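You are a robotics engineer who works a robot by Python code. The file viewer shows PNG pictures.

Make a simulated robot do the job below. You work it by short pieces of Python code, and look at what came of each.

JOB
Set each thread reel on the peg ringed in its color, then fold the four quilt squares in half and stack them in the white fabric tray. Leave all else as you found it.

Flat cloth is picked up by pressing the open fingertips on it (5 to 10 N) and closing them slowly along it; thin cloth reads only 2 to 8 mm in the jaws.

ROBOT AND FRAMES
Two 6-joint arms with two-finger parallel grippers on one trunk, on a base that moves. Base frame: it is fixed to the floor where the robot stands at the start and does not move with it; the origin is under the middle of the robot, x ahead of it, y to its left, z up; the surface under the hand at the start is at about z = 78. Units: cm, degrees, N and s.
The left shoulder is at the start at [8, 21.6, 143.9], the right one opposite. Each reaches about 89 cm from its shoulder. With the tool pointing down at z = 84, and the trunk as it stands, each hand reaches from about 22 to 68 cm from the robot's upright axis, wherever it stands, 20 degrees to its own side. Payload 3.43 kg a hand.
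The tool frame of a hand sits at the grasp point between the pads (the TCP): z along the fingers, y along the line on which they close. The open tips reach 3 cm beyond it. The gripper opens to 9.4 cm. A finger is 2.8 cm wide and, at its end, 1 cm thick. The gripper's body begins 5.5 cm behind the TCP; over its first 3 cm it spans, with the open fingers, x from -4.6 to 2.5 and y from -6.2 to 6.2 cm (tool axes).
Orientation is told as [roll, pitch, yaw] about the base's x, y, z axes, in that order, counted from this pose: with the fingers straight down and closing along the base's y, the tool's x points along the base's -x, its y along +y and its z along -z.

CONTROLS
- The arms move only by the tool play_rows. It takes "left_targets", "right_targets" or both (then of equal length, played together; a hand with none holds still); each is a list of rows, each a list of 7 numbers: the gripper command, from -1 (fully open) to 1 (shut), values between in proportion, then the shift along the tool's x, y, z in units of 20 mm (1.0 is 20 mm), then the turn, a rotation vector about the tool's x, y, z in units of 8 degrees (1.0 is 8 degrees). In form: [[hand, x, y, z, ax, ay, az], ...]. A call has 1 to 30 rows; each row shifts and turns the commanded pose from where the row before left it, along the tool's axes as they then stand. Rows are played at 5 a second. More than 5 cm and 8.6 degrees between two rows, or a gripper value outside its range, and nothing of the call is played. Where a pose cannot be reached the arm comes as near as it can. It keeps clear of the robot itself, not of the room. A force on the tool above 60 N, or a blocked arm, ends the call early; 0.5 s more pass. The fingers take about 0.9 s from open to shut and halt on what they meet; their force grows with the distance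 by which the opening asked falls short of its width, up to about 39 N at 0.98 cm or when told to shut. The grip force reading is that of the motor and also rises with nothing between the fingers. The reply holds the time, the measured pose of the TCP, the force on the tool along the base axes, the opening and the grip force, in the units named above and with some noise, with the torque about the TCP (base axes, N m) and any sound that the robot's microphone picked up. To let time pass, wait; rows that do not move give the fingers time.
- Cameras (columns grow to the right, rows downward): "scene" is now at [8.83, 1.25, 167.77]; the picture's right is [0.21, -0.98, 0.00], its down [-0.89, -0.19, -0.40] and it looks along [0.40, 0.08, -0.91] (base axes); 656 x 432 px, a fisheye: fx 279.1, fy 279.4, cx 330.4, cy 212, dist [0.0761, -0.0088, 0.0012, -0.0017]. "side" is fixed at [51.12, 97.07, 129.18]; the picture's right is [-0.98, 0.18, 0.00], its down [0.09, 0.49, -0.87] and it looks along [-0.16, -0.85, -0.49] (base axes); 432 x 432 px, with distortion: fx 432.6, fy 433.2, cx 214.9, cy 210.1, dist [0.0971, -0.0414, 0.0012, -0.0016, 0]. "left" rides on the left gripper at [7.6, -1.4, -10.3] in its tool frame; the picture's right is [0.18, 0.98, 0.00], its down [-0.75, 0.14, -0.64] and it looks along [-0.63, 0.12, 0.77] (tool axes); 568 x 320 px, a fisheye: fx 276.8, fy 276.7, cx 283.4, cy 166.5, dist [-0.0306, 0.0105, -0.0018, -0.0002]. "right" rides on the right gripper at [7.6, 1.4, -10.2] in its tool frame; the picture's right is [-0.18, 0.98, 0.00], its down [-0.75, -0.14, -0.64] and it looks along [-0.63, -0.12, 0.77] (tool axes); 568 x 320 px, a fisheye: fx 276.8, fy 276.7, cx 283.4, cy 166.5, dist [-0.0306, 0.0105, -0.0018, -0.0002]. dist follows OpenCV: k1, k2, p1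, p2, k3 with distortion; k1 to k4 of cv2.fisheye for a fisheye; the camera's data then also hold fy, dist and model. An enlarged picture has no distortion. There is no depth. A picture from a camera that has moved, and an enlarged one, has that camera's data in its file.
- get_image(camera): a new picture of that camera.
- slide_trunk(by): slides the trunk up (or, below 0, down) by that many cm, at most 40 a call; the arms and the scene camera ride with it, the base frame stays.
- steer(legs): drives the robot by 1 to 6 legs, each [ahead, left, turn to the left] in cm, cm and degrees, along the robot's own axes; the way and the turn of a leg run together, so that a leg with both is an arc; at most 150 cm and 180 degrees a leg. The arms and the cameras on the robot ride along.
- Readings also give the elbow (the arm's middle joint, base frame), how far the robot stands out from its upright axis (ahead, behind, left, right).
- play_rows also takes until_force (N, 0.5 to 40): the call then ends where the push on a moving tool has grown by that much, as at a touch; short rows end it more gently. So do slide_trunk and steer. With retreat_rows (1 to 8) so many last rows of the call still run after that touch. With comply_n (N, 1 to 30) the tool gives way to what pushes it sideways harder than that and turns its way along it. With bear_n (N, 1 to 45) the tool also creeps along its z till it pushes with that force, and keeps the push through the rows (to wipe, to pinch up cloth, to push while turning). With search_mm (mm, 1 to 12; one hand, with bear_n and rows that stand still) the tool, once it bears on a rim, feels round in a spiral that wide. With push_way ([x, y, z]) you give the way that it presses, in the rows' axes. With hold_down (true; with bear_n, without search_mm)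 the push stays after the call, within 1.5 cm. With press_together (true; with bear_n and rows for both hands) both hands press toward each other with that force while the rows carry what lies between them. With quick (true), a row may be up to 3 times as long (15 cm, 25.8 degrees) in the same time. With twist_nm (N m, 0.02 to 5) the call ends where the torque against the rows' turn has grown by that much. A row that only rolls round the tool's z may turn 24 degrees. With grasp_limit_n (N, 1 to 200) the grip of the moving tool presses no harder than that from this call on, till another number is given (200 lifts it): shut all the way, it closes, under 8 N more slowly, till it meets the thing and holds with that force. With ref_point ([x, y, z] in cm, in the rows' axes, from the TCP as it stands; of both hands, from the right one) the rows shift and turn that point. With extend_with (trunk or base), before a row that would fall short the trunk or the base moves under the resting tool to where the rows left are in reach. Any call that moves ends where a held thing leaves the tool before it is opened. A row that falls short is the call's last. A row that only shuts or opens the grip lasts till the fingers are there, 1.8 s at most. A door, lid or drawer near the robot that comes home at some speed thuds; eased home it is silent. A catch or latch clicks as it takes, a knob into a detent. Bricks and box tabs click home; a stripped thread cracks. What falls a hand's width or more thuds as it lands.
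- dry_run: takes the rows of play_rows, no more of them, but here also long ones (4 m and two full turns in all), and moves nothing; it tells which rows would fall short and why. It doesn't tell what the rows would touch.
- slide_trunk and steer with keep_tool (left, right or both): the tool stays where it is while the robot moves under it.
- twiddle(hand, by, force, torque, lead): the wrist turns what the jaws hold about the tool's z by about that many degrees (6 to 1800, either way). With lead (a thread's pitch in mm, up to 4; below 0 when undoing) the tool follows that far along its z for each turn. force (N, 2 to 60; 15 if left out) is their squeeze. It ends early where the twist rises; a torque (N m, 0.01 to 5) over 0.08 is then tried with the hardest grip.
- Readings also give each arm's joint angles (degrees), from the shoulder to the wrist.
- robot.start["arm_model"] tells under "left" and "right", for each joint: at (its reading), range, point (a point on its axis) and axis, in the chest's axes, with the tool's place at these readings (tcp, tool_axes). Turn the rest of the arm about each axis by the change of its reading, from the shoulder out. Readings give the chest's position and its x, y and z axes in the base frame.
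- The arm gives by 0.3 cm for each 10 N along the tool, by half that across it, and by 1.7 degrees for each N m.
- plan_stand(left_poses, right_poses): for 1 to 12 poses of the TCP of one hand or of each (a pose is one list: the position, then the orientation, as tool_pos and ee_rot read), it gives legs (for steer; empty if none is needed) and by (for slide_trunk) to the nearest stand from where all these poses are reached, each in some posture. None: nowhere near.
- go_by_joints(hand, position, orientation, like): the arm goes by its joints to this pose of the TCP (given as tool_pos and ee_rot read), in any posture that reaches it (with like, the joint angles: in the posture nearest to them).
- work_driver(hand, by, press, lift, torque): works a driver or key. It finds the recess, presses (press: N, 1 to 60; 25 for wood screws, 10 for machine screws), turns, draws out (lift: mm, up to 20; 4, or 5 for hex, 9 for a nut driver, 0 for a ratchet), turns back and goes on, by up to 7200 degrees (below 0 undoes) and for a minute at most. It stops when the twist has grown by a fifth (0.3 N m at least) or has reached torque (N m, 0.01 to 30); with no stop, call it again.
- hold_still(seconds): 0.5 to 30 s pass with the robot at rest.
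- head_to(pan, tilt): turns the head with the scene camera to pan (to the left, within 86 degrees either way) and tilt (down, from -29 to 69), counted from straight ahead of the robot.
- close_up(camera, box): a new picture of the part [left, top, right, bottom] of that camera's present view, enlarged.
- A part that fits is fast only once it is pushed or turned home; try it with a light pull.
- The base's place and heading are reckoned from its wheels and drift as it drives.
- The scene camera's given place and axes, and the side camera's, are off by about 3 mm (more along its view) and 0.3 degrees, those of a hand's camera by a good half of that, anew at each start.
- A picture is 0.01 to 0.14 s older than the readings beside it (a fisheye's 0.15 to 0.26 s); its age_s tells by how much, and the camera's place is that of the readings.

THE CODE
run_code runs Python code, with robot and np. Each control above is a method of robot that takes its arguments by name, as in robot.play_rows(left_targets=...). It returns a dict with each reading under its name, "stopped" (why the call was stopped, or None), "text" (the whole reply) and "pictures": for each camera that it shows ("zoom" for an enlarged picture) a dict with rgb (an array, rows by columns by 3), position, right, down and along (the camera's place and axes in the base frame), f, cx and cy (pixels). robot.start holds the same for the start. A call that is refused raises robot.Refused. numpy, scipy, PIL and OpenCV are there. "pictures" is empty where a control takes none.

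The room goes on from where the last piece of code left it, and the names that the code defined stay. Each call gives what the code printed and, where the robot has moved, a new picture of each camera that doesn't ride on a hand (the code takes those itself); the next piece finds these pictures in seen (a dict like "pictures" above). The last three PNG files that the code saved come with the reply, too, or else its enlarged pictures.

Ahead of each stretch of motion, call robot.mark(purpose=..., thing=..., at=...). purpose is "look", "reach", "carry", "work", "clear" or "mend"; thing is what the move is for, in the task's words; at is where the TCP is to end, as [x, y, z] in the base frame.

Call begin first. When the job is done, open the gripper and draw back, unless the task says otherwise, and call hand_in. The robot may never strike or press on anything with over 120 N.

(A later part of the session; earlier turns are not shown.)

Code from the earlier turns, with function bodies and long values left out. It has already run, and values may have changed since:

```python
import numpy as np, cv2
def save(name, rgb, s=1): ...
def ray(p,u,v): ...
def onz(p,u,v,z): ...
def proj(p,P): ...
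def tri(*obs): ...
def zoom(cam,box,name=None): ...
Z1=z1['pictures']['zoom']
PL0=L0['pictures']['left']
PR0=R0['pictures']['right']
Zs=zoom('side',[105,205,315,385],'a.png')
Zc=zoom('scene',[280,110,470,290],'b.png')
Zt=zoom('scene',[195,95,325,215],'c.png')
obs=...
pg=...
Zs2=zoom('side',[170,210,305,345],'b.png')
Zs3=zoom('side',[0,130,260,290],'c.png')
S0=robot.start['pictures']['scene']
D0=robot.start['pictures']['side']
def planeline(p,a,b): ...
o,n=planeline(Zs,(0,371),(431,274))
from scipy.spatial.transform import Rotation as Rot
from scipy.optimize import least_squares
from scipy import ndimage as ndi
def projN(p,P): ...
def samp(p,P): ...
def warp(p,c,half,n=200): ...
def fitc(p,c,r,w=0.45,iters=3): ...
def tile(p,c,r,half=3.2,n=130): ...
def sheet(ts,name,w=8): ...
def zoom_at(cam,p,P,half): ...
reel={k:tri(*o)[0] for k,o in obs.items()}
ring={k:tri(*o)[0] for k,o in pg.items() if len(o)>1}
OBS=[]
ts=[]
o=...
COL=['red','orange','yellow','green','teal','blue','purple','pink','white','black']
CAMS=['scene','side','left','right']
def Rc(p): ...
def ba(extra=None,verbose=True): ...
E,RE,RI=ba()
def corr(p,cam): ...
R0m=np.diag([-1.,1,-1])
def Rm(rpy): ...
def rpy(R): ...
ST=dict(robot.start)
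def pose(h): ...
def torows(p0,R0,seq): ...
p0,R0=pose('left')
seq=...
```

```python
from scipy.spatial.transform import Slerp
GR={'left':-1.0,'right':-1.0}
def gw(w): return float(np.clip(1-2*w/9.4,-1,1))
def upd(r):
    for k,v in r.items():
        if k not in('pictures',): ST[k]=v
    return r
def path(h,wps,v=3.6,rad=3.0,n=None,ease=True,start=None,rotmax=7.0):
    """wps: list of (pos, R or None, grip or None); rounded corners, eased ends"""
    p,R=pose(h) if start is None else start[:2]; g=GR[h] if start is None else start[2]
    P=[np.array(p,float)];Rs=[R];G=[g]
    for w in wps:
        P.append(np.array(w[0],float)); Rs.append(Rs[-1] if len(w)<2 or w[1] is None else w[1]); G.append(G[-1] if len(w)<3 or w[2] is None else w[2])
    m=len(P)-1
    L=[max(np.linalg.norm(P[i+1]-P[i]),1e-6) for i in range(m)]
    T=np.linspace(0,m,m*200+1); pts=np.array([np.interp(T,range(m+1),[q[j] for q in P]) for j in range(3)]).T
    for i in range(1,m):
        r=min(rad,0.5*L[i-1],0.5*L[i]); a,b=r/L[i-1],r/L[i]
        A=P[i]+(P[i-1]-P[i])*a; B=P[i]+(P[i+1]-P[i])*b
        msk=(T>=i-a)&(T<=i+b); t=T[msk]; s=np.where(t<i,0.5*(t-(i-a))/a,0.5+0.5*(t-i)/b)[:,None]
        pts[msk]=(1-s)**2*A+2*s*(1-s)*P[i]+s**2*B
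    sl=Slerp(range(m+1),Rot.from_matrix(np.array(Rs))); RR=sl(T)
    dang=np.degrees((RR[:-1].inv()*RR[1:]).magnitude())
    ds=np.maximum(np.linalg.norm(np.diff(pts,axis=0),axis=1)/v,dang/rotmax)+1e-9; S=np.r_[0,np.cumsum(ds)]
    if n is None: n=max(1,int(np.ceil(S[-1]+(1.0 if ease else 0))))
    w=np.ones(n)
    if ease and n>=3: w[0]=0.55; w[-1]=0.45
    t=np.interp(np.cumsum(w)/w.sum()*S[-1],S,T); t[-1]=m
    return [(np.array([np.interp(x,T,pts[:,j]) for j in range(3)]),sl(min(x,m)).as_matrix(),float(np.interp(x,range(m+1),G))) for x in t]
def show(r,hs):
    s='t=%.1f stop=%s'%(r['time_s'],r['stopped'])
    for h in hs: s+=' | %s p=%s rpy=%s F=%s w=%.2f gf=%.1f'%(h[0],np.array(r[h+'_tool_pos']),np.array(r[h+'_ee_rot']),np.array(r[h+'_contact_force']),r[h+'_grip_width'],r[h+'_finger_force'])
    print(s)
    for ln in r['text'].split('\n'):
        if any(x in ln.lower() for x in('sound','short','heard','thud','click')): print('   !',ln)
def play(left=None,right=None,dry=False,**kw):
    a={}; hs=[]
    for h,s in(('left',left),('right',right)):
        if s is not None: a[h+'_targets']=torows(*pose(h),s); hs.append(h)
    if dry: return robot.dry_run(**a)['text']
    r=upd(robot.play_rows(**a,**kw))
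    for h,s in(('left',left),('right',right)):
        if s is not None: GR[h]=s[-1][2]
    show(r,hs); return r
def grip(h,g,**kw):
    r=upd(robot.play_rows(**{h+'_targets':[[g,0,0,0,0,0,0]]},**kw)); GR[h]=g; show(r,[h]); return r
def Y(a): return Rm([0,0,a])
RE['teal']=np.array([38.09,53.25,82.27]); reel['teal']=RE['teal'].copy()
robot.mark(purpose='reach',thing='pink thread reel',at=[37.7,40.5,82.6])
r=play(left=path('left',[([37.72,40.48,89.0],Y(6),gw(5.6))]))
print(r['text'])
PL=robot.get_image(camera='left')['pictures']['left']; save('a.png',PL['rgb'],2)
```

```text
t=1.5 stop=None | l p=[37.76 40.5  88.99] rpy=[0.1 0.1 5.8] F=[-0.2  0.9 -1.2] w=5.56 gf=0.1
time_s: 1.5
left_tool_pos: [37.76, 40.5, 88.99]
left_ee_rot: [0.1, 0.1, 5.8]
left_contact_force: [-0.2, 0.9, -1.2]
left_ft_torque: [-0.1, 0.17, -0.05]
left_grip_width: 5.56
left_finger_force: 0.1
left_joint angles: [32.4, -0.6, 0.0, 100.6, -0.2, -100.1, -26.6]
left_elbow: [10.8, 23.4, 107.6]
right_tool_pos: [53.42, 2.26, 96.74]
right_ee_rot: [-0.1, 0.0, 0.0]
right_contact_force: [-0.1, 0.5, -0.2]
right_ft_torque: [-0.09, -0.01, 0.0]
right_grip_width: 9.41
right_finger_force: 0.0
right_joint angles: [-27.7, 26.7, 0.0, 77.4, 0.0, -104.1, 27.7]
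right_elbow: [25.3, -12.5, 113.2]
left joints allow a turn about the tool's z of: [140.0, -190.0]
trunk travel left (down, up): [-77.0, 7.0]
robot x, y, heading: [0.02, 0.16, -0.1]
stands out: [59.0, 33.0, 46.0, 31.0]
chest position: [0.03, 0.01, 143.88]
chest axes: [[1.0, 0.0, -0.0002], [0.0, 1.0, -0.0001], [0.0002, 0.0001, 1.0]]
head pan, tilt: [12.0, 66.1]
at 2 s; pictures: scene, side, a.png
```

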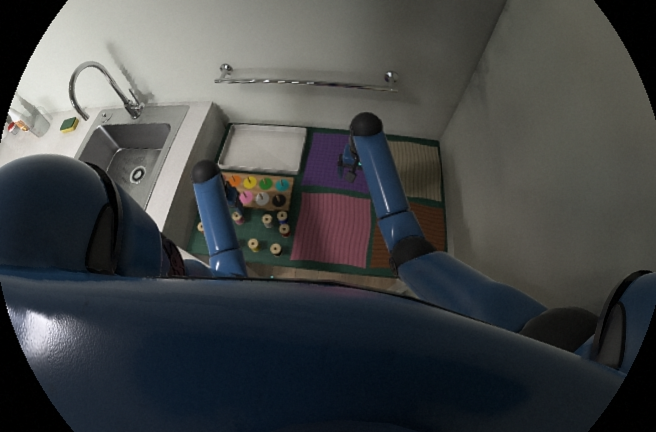

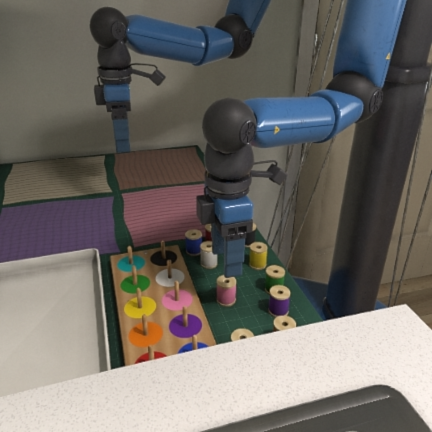

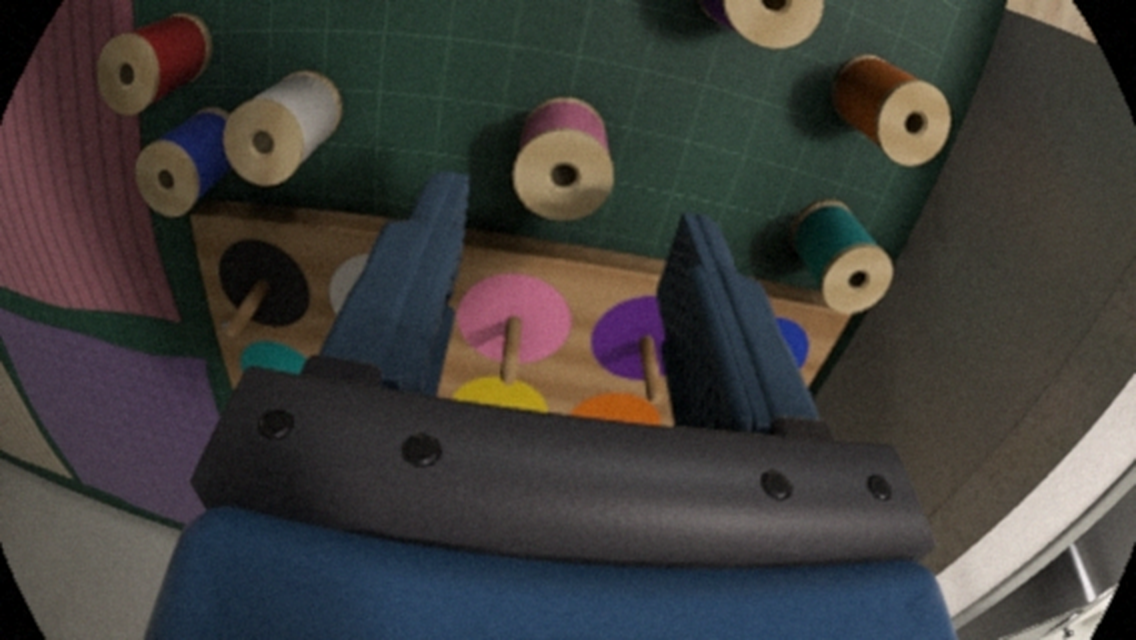

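```python
def look(items,cam='left',add=True,name='b.png',half=50):
    base=robot.get_image(camera=cam)['pictures'][cam]; ts=[]; out={}
    for kind,k in items:
        P=(RE if kind=='reel' else RI)[k]; r0=1.66 if kind=='reel' else 2.6
        cb=corr(base,cam); u,v=proj(cb,P); c0=onz(base,u,v,P[2])
        zp=zoom_at(cam,base,c0,half); c,r,q=fitc(zp,c0,r0,0.35)
        cc=onz(corr(zp,cam),*proj(zp,c),P[2]); out[kind,k]=(cc,r,q)
        print(kind,k,'raw',c[:2],'corr-est',(cc-P)[:2],round(r,3),round(q,2)); ts.append(tile(zp,c,r))
        if add: OBS.append(dict(kind=kind,k=k,cam=cam,p={a:b for a,b in zp.items() if a!='rgb'},c=c,r=r,q=q))
    if name: sheet(ts,name)
    return out
def grid(E,re,ri,Rr,Rg):
    A=np.array([[1,i//5,i%5] for i in range(10)],float); Pm=np.array([ri[k][:2] for k in COL])
    return list(((Pm-A@np.linalg.lstsq(A,Pm,rcond=None)[0])/0.02).ravel())
look([('reel',k) for k in('pink','white','blue','red','orange','teal')]+[('ring','pink'),('ring','black')])
E,RE,RI=ba(grid)
```

```text
reel pink raw [37.41 40.4 ] corr-est [0.06 0.05] 1.645 0.85
reel white raw [38.5  29.59] corr-est [0.08 0.05] 1.655 0.68
reel blue raw [40.68 24.91] corr-est [0.05 0.14] 1.742 0.64
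reel red raw [36.38 22.89] corr-est [0.1  0.07] 1.655 0.69
reel orange raw [30.95 51.63] corr-est [0.05 0.05] 1.646 0.98
reel teal raw [37.8 53.1] corr-est [0.07 0.05] 1.646 0.91
ring pink raw [45.89 40.53] corr-est [0.07 0.05] 2.593 0.92
ring black raw [47.09 28.21] corr-est [0.09 0.05] 2.596 0.97
scene [-0.14  0.1  -0.04] [ 0.04 -0.08  0.07]
side [ 0.36  0.1  -0.36] [-0.03  0.31 -0.08]
left [0.01 0.16 0.16] [-0.25  0.25 -0.03]
right [-0.1  -0.04 -0.03] [ 0.02 -0.03 -0.04]
z reel, ring, radii [82.2  79.63  1.66  2.6 ] [0.19 0.2  0.01 0.01] rms 0.3614004147860401
red [36.67 22.97 82.2 ] [51.2  53.76 79.63]
orange [31.18 51.87 82.2 ] [51.81 47.57 79.63]
yellow [29.48 31.79 82.2 ] [52.43 41.38 79.63]
green [28.63 39.48 82.2 ] [53.04 35.19 79.63]
teal [38.08 53.39 82.2 ] [53.65 29.   79.63]
blue [41.05 24.94 82.2 ] [45.01 53.13 79.63]
purple [29.59 44.89 82.2 ] [45.62 46.94 79.63]
pink [37.71 40.58 82.2 ] [46.23 40.75 79.63]
white [38.81 29.71 82.2 ] [46.84 34.57 79.63]
black [29.52 23.97 82.2 ] [47.45 28.38 79.63]
sd [0.16 0.14] [0.16 0.15]
at 2 s; pictures: b.png
```

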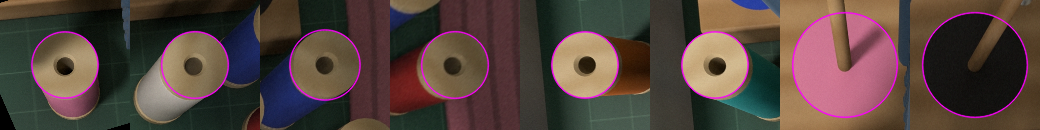

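```python
robot.mark(purpose='reach',thing='pink thread reel',at=[37.7,40.6,82.5])
play(left=path('left',[(np.r_[RE['pink'][:2],82.5],Y(6),gw(5.0))],v=3))
grip('left',1.0,grasp_limit_n=15)
def held(name='b.png',zt=None):
    base=robot.get_image(camera='left')['pictures']['left']; p,R=pose('left')
    P=p+np.array([0,0,HZ if zt is None else zt]); cb=corr(base,'left'); c0=onz(base,*proj(cb,P),P[2])
    zp=zoom_at('left',base,c0,70); c,r,q=fitc(zp,c0,1.66,0.35); c2,r2,q2=fitc(zp,c,0.44,0.15)
    cz=corr(zp,'left'); cc=onz(cz,*proj(zp,c),P[2]); 
    print('held: off(base)',(cc-p),'tool',R.T@(cc-p),'r',round(r,3),'q',round(q,2),'hole',(c2-c)[:2],round(q2,2))
    if name: save(name,np.hstack([np.asarray(zp['rgb']),cv2.resize(tile(zp,c,r,2.6,200),(zp['rgb'].shape[0],)*2)]))
    return cc-p,r,q,zp,c
HZ=82.2-ST['left_tool_pos'][2]
H=held()
```

```text
t=2.8 stop=None | l p=[37.72 40.51 82.56] rpy=[0.1 0.2 6.3] F=[ 0.1 -0.6  0.2] w=4.97 gf=0.0
t=4.2 stop=None | l p=[37.65 40.51 82.5 ] rpy=[ 0.  -0.1  6.3] F=[ 0.2 -0.6 -0.5] w=3.25 gf=14.9
held: off(base) [-0.06  0.16 -0.3 ] tool [0.04 0.16 0.3 ] r 1.723 q 0.52 hole [-0.02  0.03] 0.96
at 4 s; pictures: scene, side, b.png
```

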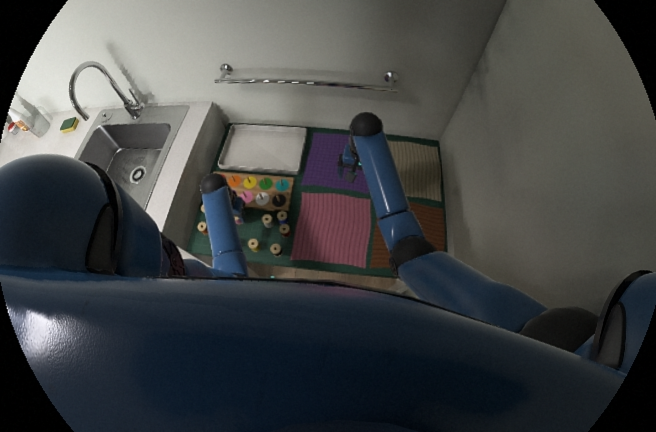

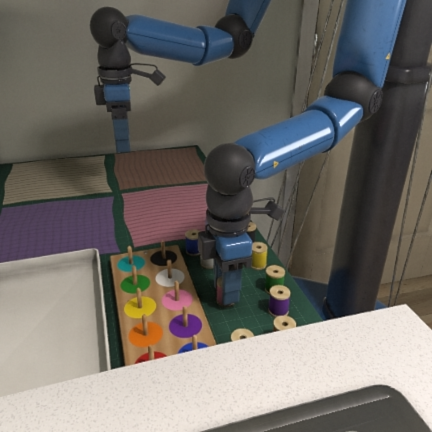

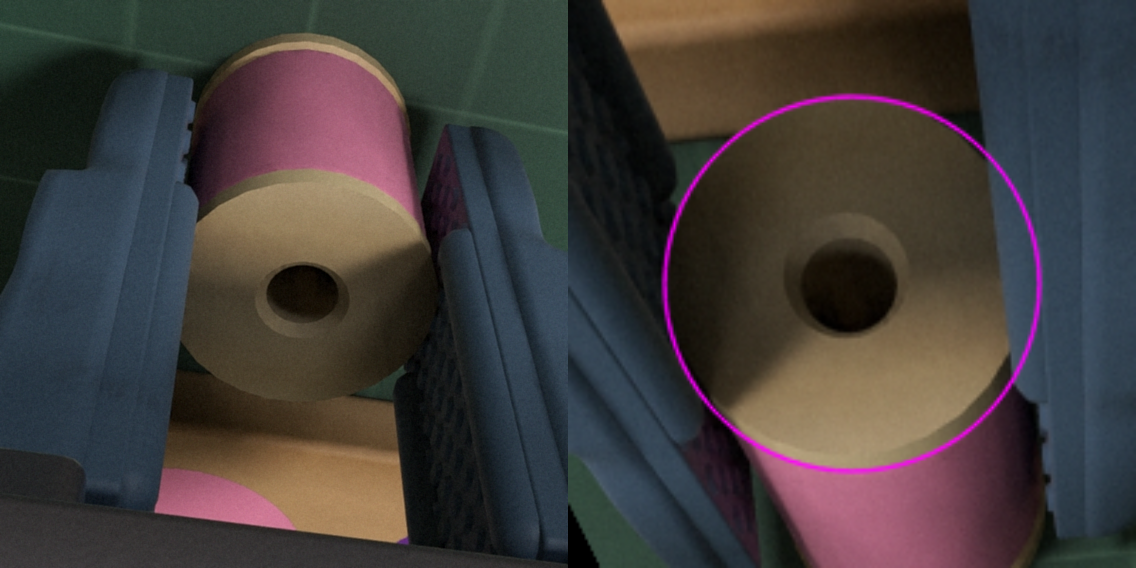

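```python
def held(name='b.png',verbose=True):
    base=robot.get_image(camera='left')['pictures']['left']; p,R=pose('left')
    P=p+np.array([0,0,HZ-0.2]); cb=corr(base,'left'); c0=onz(base,*proj(cb,P),P[2])
    zp=zoom_at('left',base,c0,70)
    a=np.linspace(1.0,-1.0,101); W=warp(zp,c0,1.0,101).mean(2); Wb=ndi.uniform_filter(W,30); i,j=np.unravel_index(Wb[20:81,20:81].argmin(),(61,61))
    c1=c0+np.array([a[i+20],a[j+20],0])
    c,r,q=fitc(zp,c1,0.45,0.15)
    cc=onz(corr(zp,'left'),*proj(zp,c),P[2]); off=R.T@(cc-p)
    if verbose: print('held: tool off',off,'r',round(r,3),'q',round(q,2))
    if name: save(name,np.hstack([np.asarray(zp['rgb']),cv2.resize(tile(zp,c,r,2.6,200),(zp['rgb'].shape[0],)*2)]))
    return off,r,q
off,_,_=held(None)
def tgt(k,off,R): return RI[k][:2]-(R@off)[:2]
t=tgt('pink',off,Y(6)); p,_=pose('left')
robot.mark(purpose='carry',thing='pink thread reel',at=[t[0],t[1],84.0])
play(left=path('left',[([p[0],p[1],89.6],),([t[0],t[1],89.6],),([t[0],t[1],88.6],)],rad=2.5))
held(); look([('reel','teal'),('ring','black'),('ring','teal'),('ring','red'),('ring','blue')],name='c.png')
Zs=zoom('side',[135,235,225,325],'a.png')
```

```text
held: tool off [-0.07  0.22  0.5 ] r 0.451 q 0.96
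t=5.8 stop=None | l p=[46.18 40.49 88.6 ] rpy=[ 0.  -0.1  6.3] F=[-1.  -0.1  0.1] w=3.25 gf=14.3
held: tool off [-0.07  0.22  0.5 ] r 0.451 q 0.94
reel teal raw [37.74 53.14] corr-est [-0.13 -0.07] 1.651 0.99
ring black raw [47.04 28.2 ] corr-est [-0.11  0.02] 2.607 0.96
ring teal raw [53.24 28.79] corr-est [-0.11  0.  ] 2.6 0.96
ring red raw [50.83 53.49] corr-est [-0.09 -0.  ] 2.587 0.95
ring blue raw [44.65 52.89] corr-est [-0.11 -0.01] 2.594 0.96
at 6 s; pictures: scene, side, b.png, c.png, a.png
```

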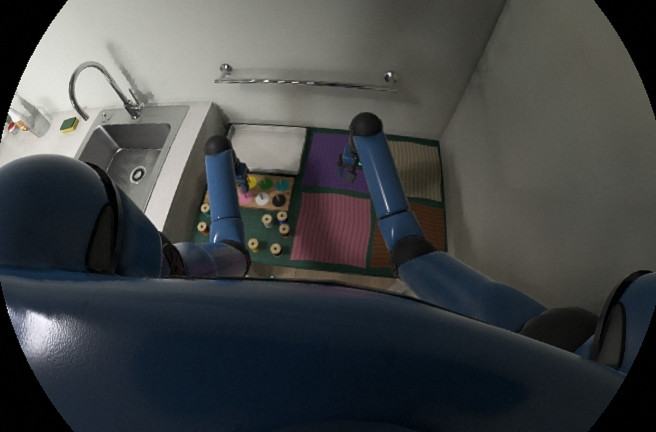

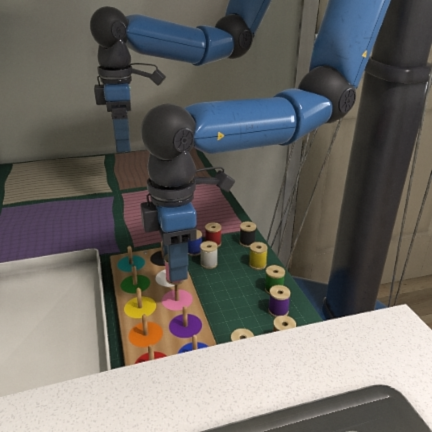

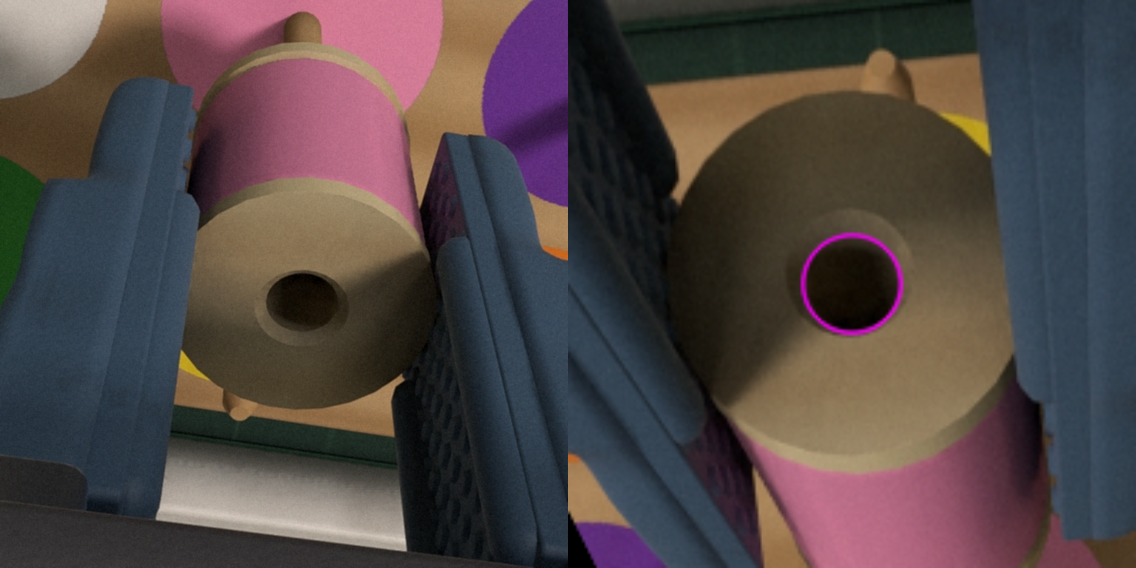

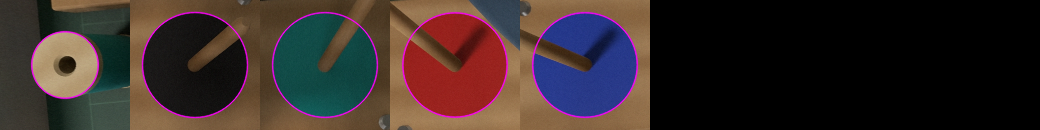

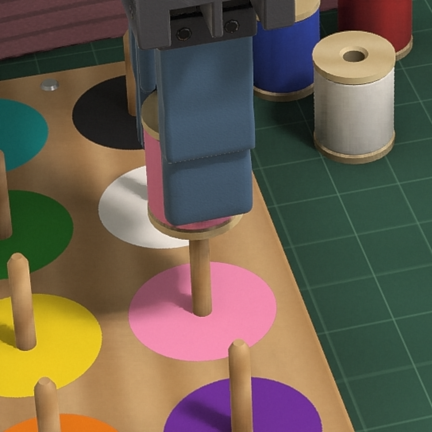

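```python
p,_=pose('left'); t=np.array([p[0]-0.1,p[1]+0.03])
r=play(left=[(np.r_[t,z],Y(6),1.0) for z in(88.0,87.0,86.0,85.0,84.4,83.9)],until_force=7)
Zs=zoom('side',[135,235,225,325],'a.png')
```

```text
t=7.9 stop=None | l p=[46.09 40.58 84.09] rpy=[ 0.  -0.1  5.8] F=[-0.8 -0.1  0.1] w=3.25 gf=14.7
at 8 s; pictures: scene, side, a.png
```

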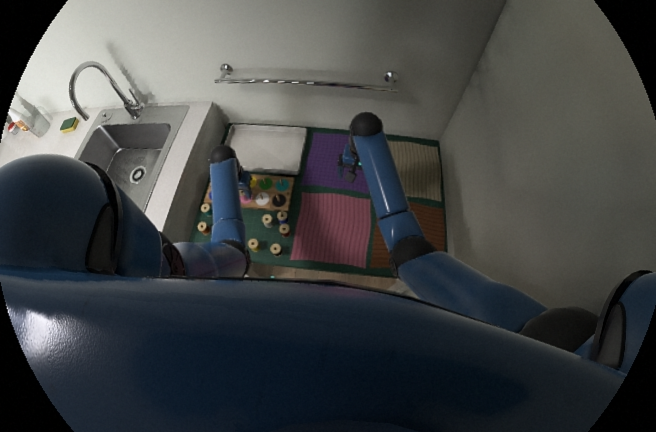

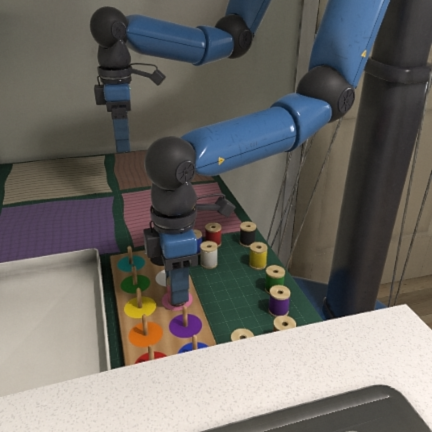

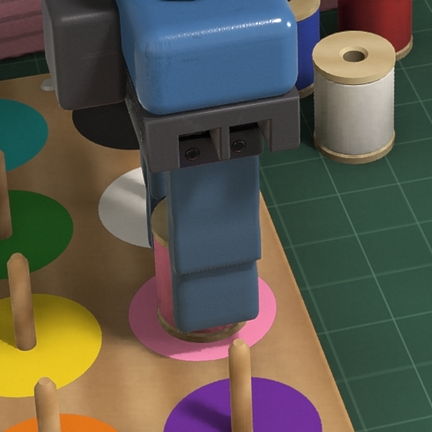

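```python
E,RE,RI=ba(grid,verbose=False); print(RI['pink'],RE['yellow'],E['left'])
off0,_,_=held(None); print('pink reel by cam',pose('left')[0]+pose('left')[1]@off0)
DONE=['pink']
def clearance(k,yaw,w=4.7):
    R=Y(yaw); m=99
    for j in COL:
        if j==k or j in DONE: continue
        d=np.abs(R.T@(RE[j]-RE[k]))[:2]
        dx=max(d[0]-1.4,0); dy=max(d[1]-(w/2+1.7),w/2-d[1],0)
        m=min(m,np.hypot(dx,dy)-1.66)
    return m
def bestyaw(k,need=1.0):
    for a in sorted(range(-90,91,3),key=lambda a:abs(a-6)):
        if clearance(k,a)>=need: return a
for k in COL:
    if k not in DONE: print(k,bestyaw(k),round(clearance(k,6),2))
def release(k):
    p,R=pose('left'); robot.mark(purpose='clear',thing=k+' thread reel',at=[p[0],p[1],88.5])
    grip('left',gw(4.4))
def pick(k,yaw=None):
    global HZ
    yaw=bestyaw(k) if yaw is None else yaw
    R=Y(yaw); t=RE[k][:2]-(R@np.array([0,off0[1],0]))[:2]; p,R0=pose('left')
    robot.mark(purpose='reach',thing=k+' thread reel',at=[t[0],t[1],82.5])
    r=play(left=path('left',[([p[0],p[1],89.6],R0),([t[0],t[1],89.0],R,gw(4.7)),([t[0],t[1],82.5],)],rad=2.2,v=3.4))
    assert not r['stopped']
    r=grip('left',1.0,grasp_limit_n=15); HZ=RE[k][2]-r['left_tool_pos'][2]
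    assert 3.0<r['left_grip_width']<3.5
    off,rr,q=held('b.png'); assert q>0.7 and np.abs(off[:2]-off0[:2]).max()<0.5
    return off
def place(k,off):
    p,R0=pose('left'); R=Y(6); t=tgt(k,off,R); dz=p[2]-82.5
    robot.mark(purpose='carry',thing=k+' thread reel',at=[t[0],t[1],84.0])
    r=play(left=path('left',[([p[0],p[1],90.6],R0),([t[0],t[1],90.4],R),([t[0],t[1],88.5+dz],)],rad=2.0,v=3.4))
    assert not r['stopped']
    off2,rr,q=held('b.png')
    if q>0.7: t=tgt(k,off2,R)
    r=play(left=[(np.r_[t,z+dz],R,1.0) for z in(88.0,87.0,86.0,85.0,84.4,83.9)],until_force=7)
    assert r['left_tool_pos'][2]<84.35+dz, 'not seated'
    DONE.append(k)
release('pink')
off=pick('yellow'); place('yellow',off)
Zs=zoom('side',[105,225,235,355],'a.png')
```

```text
[46.13 40.71 79.8 ] [29.45 31.79 82.36] [-0.01  0.25  0.12 -0.    0.   -0.  ]
held: tool off [-0.16  0.2   0.5 ] r 0.452 q 0.97
pink reel by cam [46.23 40.79 83.59]
red 6 1.12
orange 6 1.19
yellow 6 1.99
green 39 -0.44
teal 6 4.13
blue None -0.71
purple 39 -0.44
white -27 -0.71
black 6 2.03
t=8.8 stop=None | l p=[46.11 40.58 83.85] rpy=[ 0.  -0.1  5.8] F=[-1.5 -0.9 -1.2] w=4.45 gf=0.0
t=11.3 stop=None | l p=[29.45 31.56 82.63] rpy=[0.1 0.2 5.8] F=[-0.1 -1.9 -0.5] w=4.76 gf=0.0
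t=13.0 stop=None | l p=[29.44 31.57 82.68] rpy=[0.2 0.1 5.8] F=[ 0.7 -1.1  0.4] w=3.02 gf=15.6
held: tool off [-0.01  0.18  0.52] r 0.443 q 0.96
t=15.7 stop=None | l p=[52.22 41.29 88.51] rpy=[-0.4 -0.1  6.3] F=[ 0.6 -1.6  1. ] w=3.02 gf=15.2
held: tool off [-0.02  0.2   0.52] r 0.446 q 0.9
t=17.9 stop=None | l p=[52.29 41.16 84.26] rpy=[0.2 0.  5.8] F=[-0.8 -1.   3.6] w=3.02 gf=15.4
at 18 s; pictures: scene, side, b.png, a.png
```

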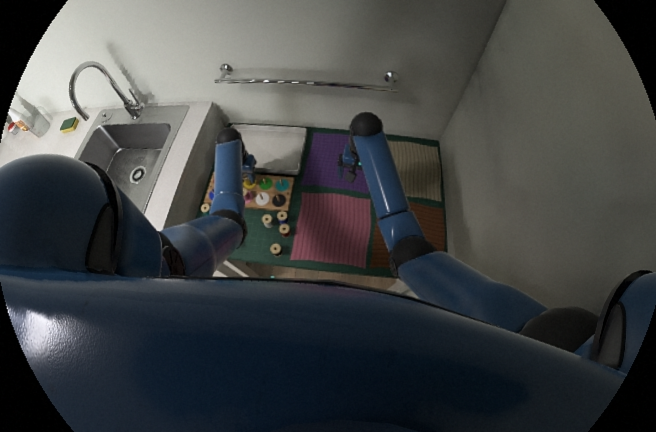

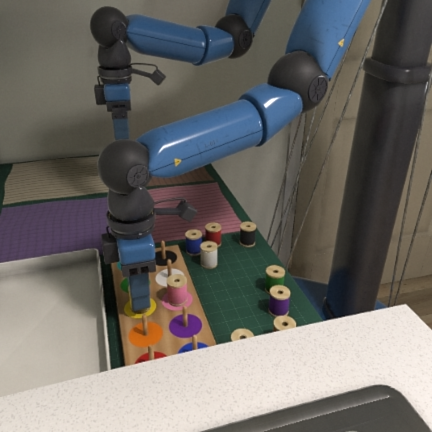

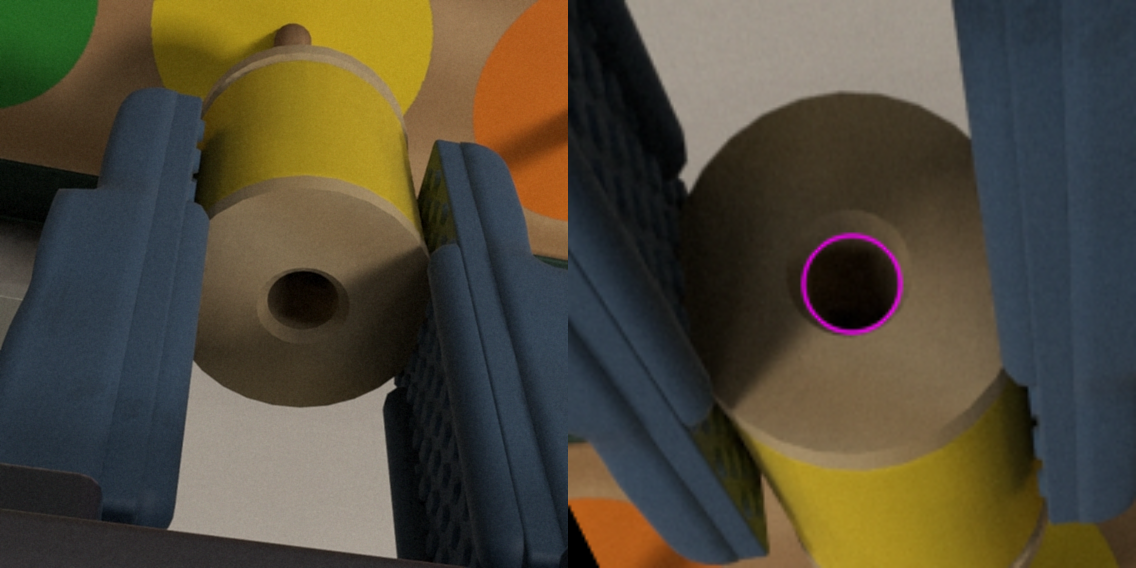

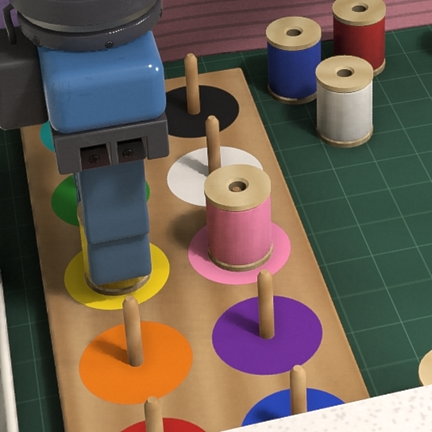

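```python
import inspect
def pick(k,yaw=None):
    global HZ
    yaw=bestyaw(k) if yaw is None else yaw
    R=Y(yaw); t=RE[k][:2]-(R@np.array([0,off0[1],0]))[:2]; p,R0=pose('left')
    robot.mark(purpose='reach',thing=k+' thread reel',at=[t[0],t[1],82.5])
    r=play(left=path('left',[([p[0],p[1],89.6],R0),([t[0],t[1],89.0],R,gw(4.7)),([t[0],t[1],82.4],)],rad=2.2,v=3.4))
    assert not r['stopped']
    r=grip('left',1.0,grasp_limit_n=15); HZ=RE[k][2]-r['left_tool_pos'][2]
    assert 2.85<r['left_grip_width']<3.5
    off,rr,q=held('b.png'); assert q>0.7 and np.abs(off[:2]-off0[:2]).max()<0.5
    return off
release('yellow')
off=pick('green'); place('green',off)
release('green')
off=pick('black'); place('black',off)
Zs=zoom('side',[105,225,235,355],'a.png')
```

```text
t=18.6 stop=None | l p=[52.34 41.18 84.1 ] rpy=[0.2 0.5 5.8] F=[-0.8 -1.3  0.2] w=4.42 gf=0.1
t=21.5 stop=None | l p=[28.75 39.16 82.3 ] rpy=[ 0.  -0.2 39.1] F=[-1.1  1.  -0.4] w=4.73 gf=0.0
t=23.1 stop=None | l p=[28.74 39.17 82.26] rpy=[ 0.  -0.3 39.1] F=[-0.8  1.  -0.4] w=3.04 gf=15.9
held: tool off [-0.05  0.21  0.1 ] r 0.442 q 1.0
t=25.8 stop=None | l p=[52.86 35.06 88.36] rpy=[-0.2  0.   5.9] F=[-0.6 -0.7 -0.3] w=3.04 gf=15.9
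held: tool off [0.04 0.18 0.1 ] r 0.447 q 0.94
t=28.0 stop=None | l p=[52.94 35.01 83.83] rpy=[-0.1 -0.1  6. ] F=[-0.2  0.1  3.1] w=3.04 gf=16.2
t=28.8 stop=None | l p=[53.   35.03 83.58] rpy=[-0.1 -0.1  6. ] F=[-0.5  0.1  0. ] w=4.42 gf=0.0
t=31.7 stop=None | l p=[29.49 23.71 82.46] rpy=[ 0.  -0.3  5.9] F=[ 0.4  0.4 -0.5] w=4.73 gf=0.0
t=33.2 stop=None | l p=[29.48 23.72 82.5 ] rpy=[ 0.  -0.1  6. ] F=[ 0.4 -0.6 -0.5] w=3.25 gf=15.4
held: tool off [-0.02  0.18  0.34] r 0.442 q 0.99
t=35.7 stop=None | l p=[47.31 28.31 88.44] rpy=[ 0.  -0.1  6. ] F=[-1.   0.1 -0.2] w=3.25 gf=14.9
held: tool off [-0.02  0.18  0.34] r 0.445 q 0.96
t=38.0 stop=None | l p=[47.3  28.2  84.08] rpy=[ 0.  -0.1  6. ] F=[-0.8  0.1  4.3] w=3.25 gf=15.2
at 38 s; pictures: scene, side, b.png, a.png
```

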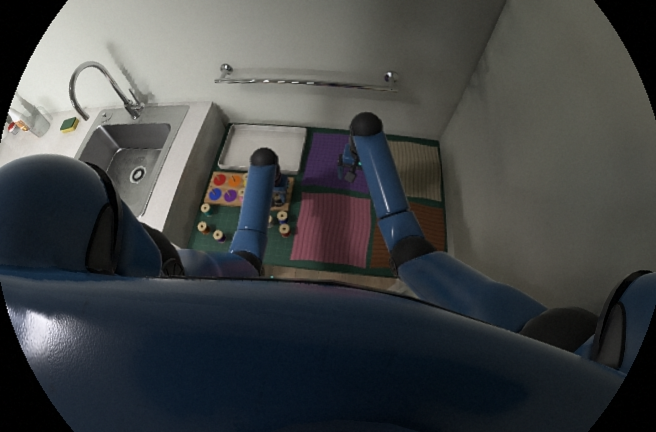

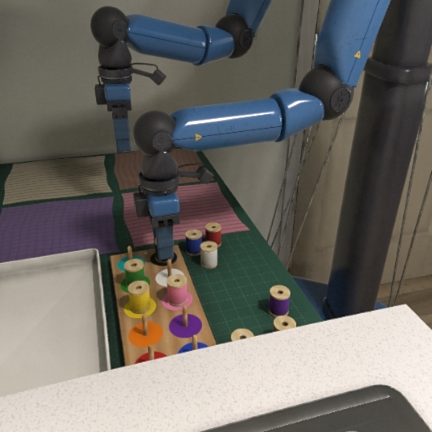

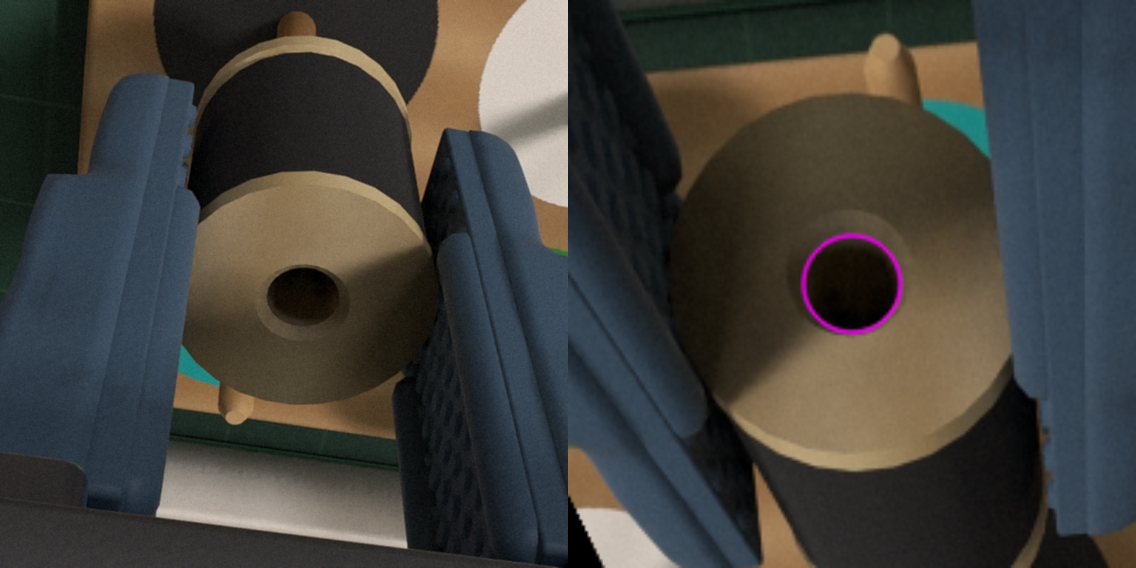

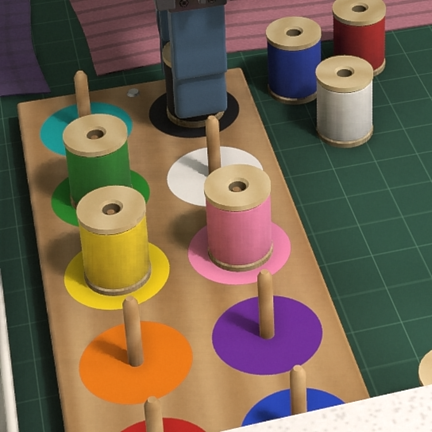

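```python
release('black')
print([(k,bestyaw(k)) for k in COL if k not in DONE])
off=pick('red'); place('red',off)
save('c.png',robot.get_image(camera='left')['pictures']['left']['rgb'],2)
release('red')
print([(k,bestyaw(k)) for k in COL if k not in DONE])
off=pick('white'); place('white',off)
Zs=zoom('side',[105,225,245,365],'a.png')
```

```text
t=39.2 stop=None | l p=[47.37 28.21 84.  ] rpy=[ 0.  -0.1  6. ] F=[ 0.7 -0.3 -1.4] w=4.45 gf=0.1
[('red', 6), ('orange', 6), ('teal', 6), ('blue', None), ('purple', 6), ('white', -27)]
t=41.2 stop=None | l p=[36.66 22.79 82.36] rpy=[0.  0.2 5.9] F=[-0.1 -1.4  1.2] w=4.76 gf=0.0
t=42.5 stop=None | l p=[36.6  22.79 82.31] rpy=[0.  0.2 5.9] F=[-0.2 -0.9  1.3] w=3.25 gf=14.7
held: tool off [-0.07  0.18  0.15] r 0.442 q 1.0
t=45.8 stop=None | l p=[50.9  53.52 88.31] rpy=[0.3 0.  6.4] F=[ 0.2 -0.2  0.5] w=3.25 gf=15.0
held: tool off [-0.07  0.18  0.15] r 0.444 q 0.92
t=48.0 stop=None | l p=[51.02 53.49 83.88] rpy=[-0.1 -0.1  5.9] F=[-0.8  0.   3. ] w=3.25 gf=14.7
t=48.8 stop=None | l p=[51.02 53.5  83.67] rpy=[-0.1  0.   5.9] F=[-0.1 -0.4 -0.7] w=4.34 gf=0.0
[('orange', 6), ('teal', 6), ('blue', -27), ('purple', 6), ('white', -27)]
t=51.9 stop=None | l p=[38.64 29.51 82.51] rpy=[ -0.3   0.2 -26.8] F=[-1.1  0.5 -0.4] w=4.65 gf=0.1
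t=53.3 stop=None | l p=[38.58 29.51 82.52] rpy=[ -0.1   0.  -26.9] F=[-0.7  0.  -1.3] w=3.20 gf=15.0
held: tool off [-0.15  0.15  0.36] r 0.459 q 0.84
t=55.5 stop=None | l p=[46.58 34.44 88.52] rpy=[-0.3  0.1  6. ] F=[ 0.2  1.1 -1.8] w=3.20 gf=14.8
held: tool off [-0.21  0.17  0.36] r 0.441 q 1.0
t=58.1 stop=stopped in row 6 (left hand): the force on the tool changed by as much as was asked; the commanded pose now lies on the row's line, as far along as the tool got | l p=[46.67 34.3  84.09] rpy=[0.2 0.1 5.9] F=[ 0.5 -1.  -0.3] w=3.17 gf=14.2
at 58 s; pictures: scene, side, c.png, b.png, a.png
```

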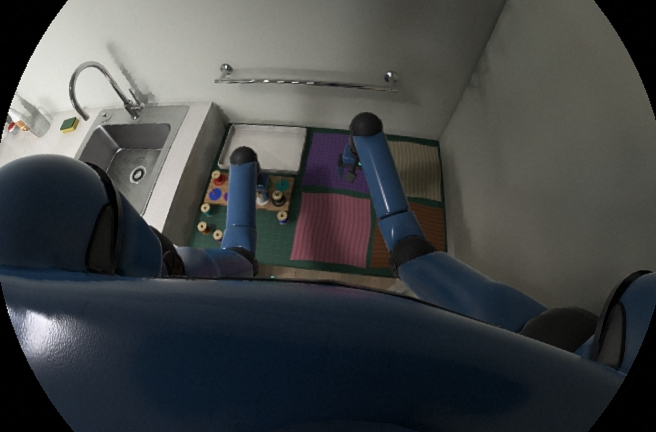

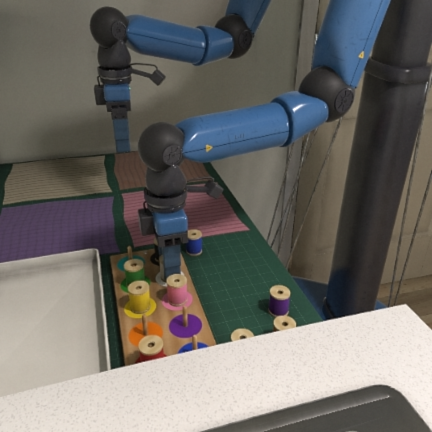

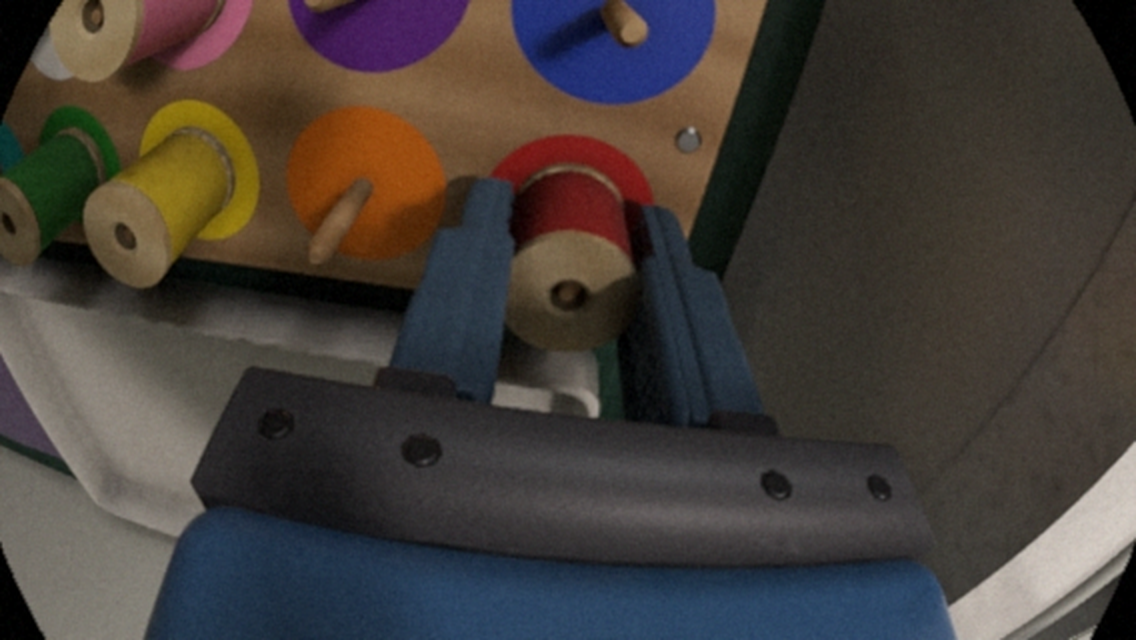

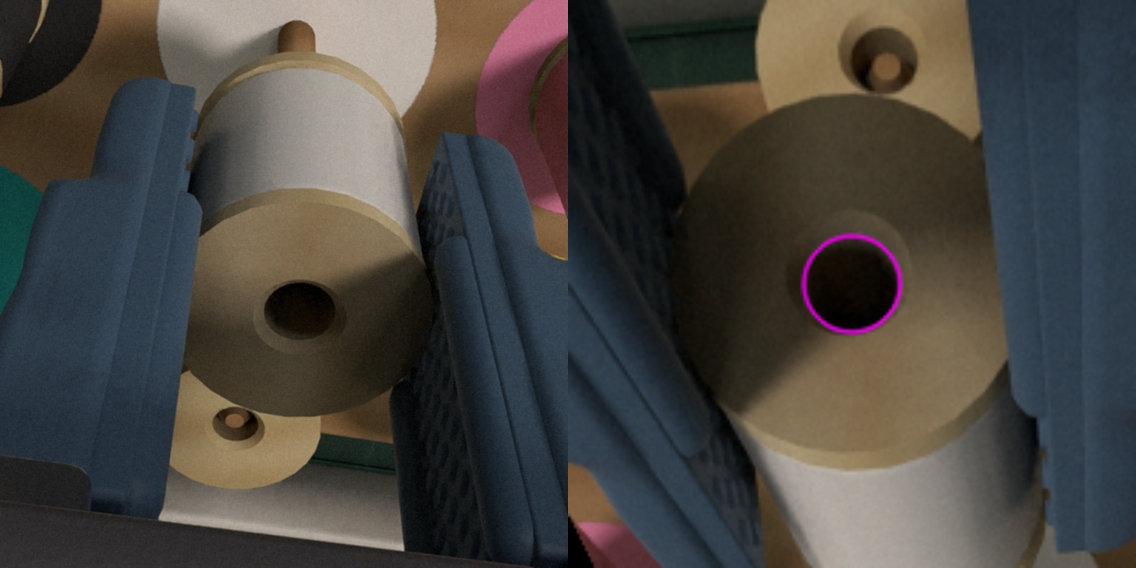

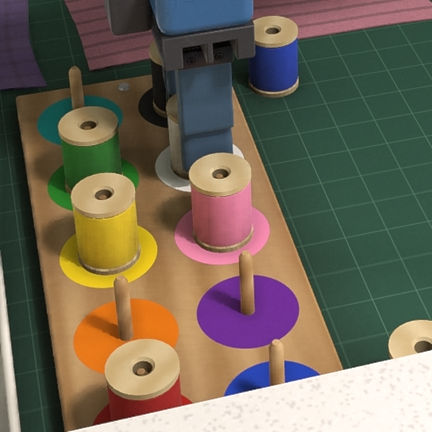

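```python
release('white')
off=pick('blue'); place('blue',off)
release('blue')
off=pick('purple'); place('purple',off)
save('c.png',robot.get_image(camera='left')['pictures']['left']['rgb'],2)
Zs=zoom('side',[105,225,245,365],'a.png')
```

```text
t=58.7 stop=None | l p=[46.58 34.28 84.04] rpy=[0.2 0.1 5.9] F=[ 0.8 -0.9 -1.1] w=4.37 gf=0.1
t=60.8 stop=None | l p=[40.98 24.84 82.41] rpy=[ 0.  -0.3  5.9] F=[ 0.  -1.7 -0.8] w=4.68 gf=0.0
t=62.1 stop=None | l p=[41.04 24.86 82.47] rpy=[ 0.  -0.2  6. ] F=[-0.2 -1.6 -1.2] w=3.25 gf=15.2
held: tool off [-0.06  0.17  0.31] r 0.442 q 0.98
t=65.0 stop=None | l p=[44.81 52.8  88.47] rpy=[ 0.  -0.2  5.9] F=[-0.9 -0.2  0.3] w=3.22 gf=15.1
held: tool off [-0.05  0.19  0.31] r 0.448 q 0.94
t=67.2 stop=None | l p=[44.91 52.87 83.99] rpy=[-0.1  0.3  5.9] F=[ 0.4 -1.1  1.1] w=3.22 gf=14.9
t=68.0 stop=None | l p=[44.85 52.85 83.74] rpy=[-0.1  0.3  5.9] F=[ 0.2 -1.  -0.1] w=4.42 gf=0.0
t=70.4 stop=None | l p=[29.61 44.57 82.44] rpy=[0.  0.1 6. ] F=[ 0.2  0.6 -2.3] w=4.73 gf=0.0
t=72.0 stop=None | l p=[29.66 44.6  82.45] rpy=[0.  0.2 6. ] F=[ 0.1  0.8 -2.3] w=3.25 gf=15.8
held: tool off [-0.05  0.19  0.29] r 0.443 q 0.99
t=74.2 stop=None | l p=[45.44 46.66 88.51] rpy=[ 0.2 -0.3  6. ] F=[-0.4 -0.4 -1.5] w=3.25 gf=15.7
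held: tool off [-0.05  0.18  0.29] r 0.45 q 0.93
t=76.4 stop=None | l p=[45.49 46.7  84.  ] rpy=[ 0.2 -0.2  6. ] F=[0.5 0.1 1.4] w=3.25 gf=16.2
at 76 s; pictures: scene, side, b.png, c.png, a.png
```

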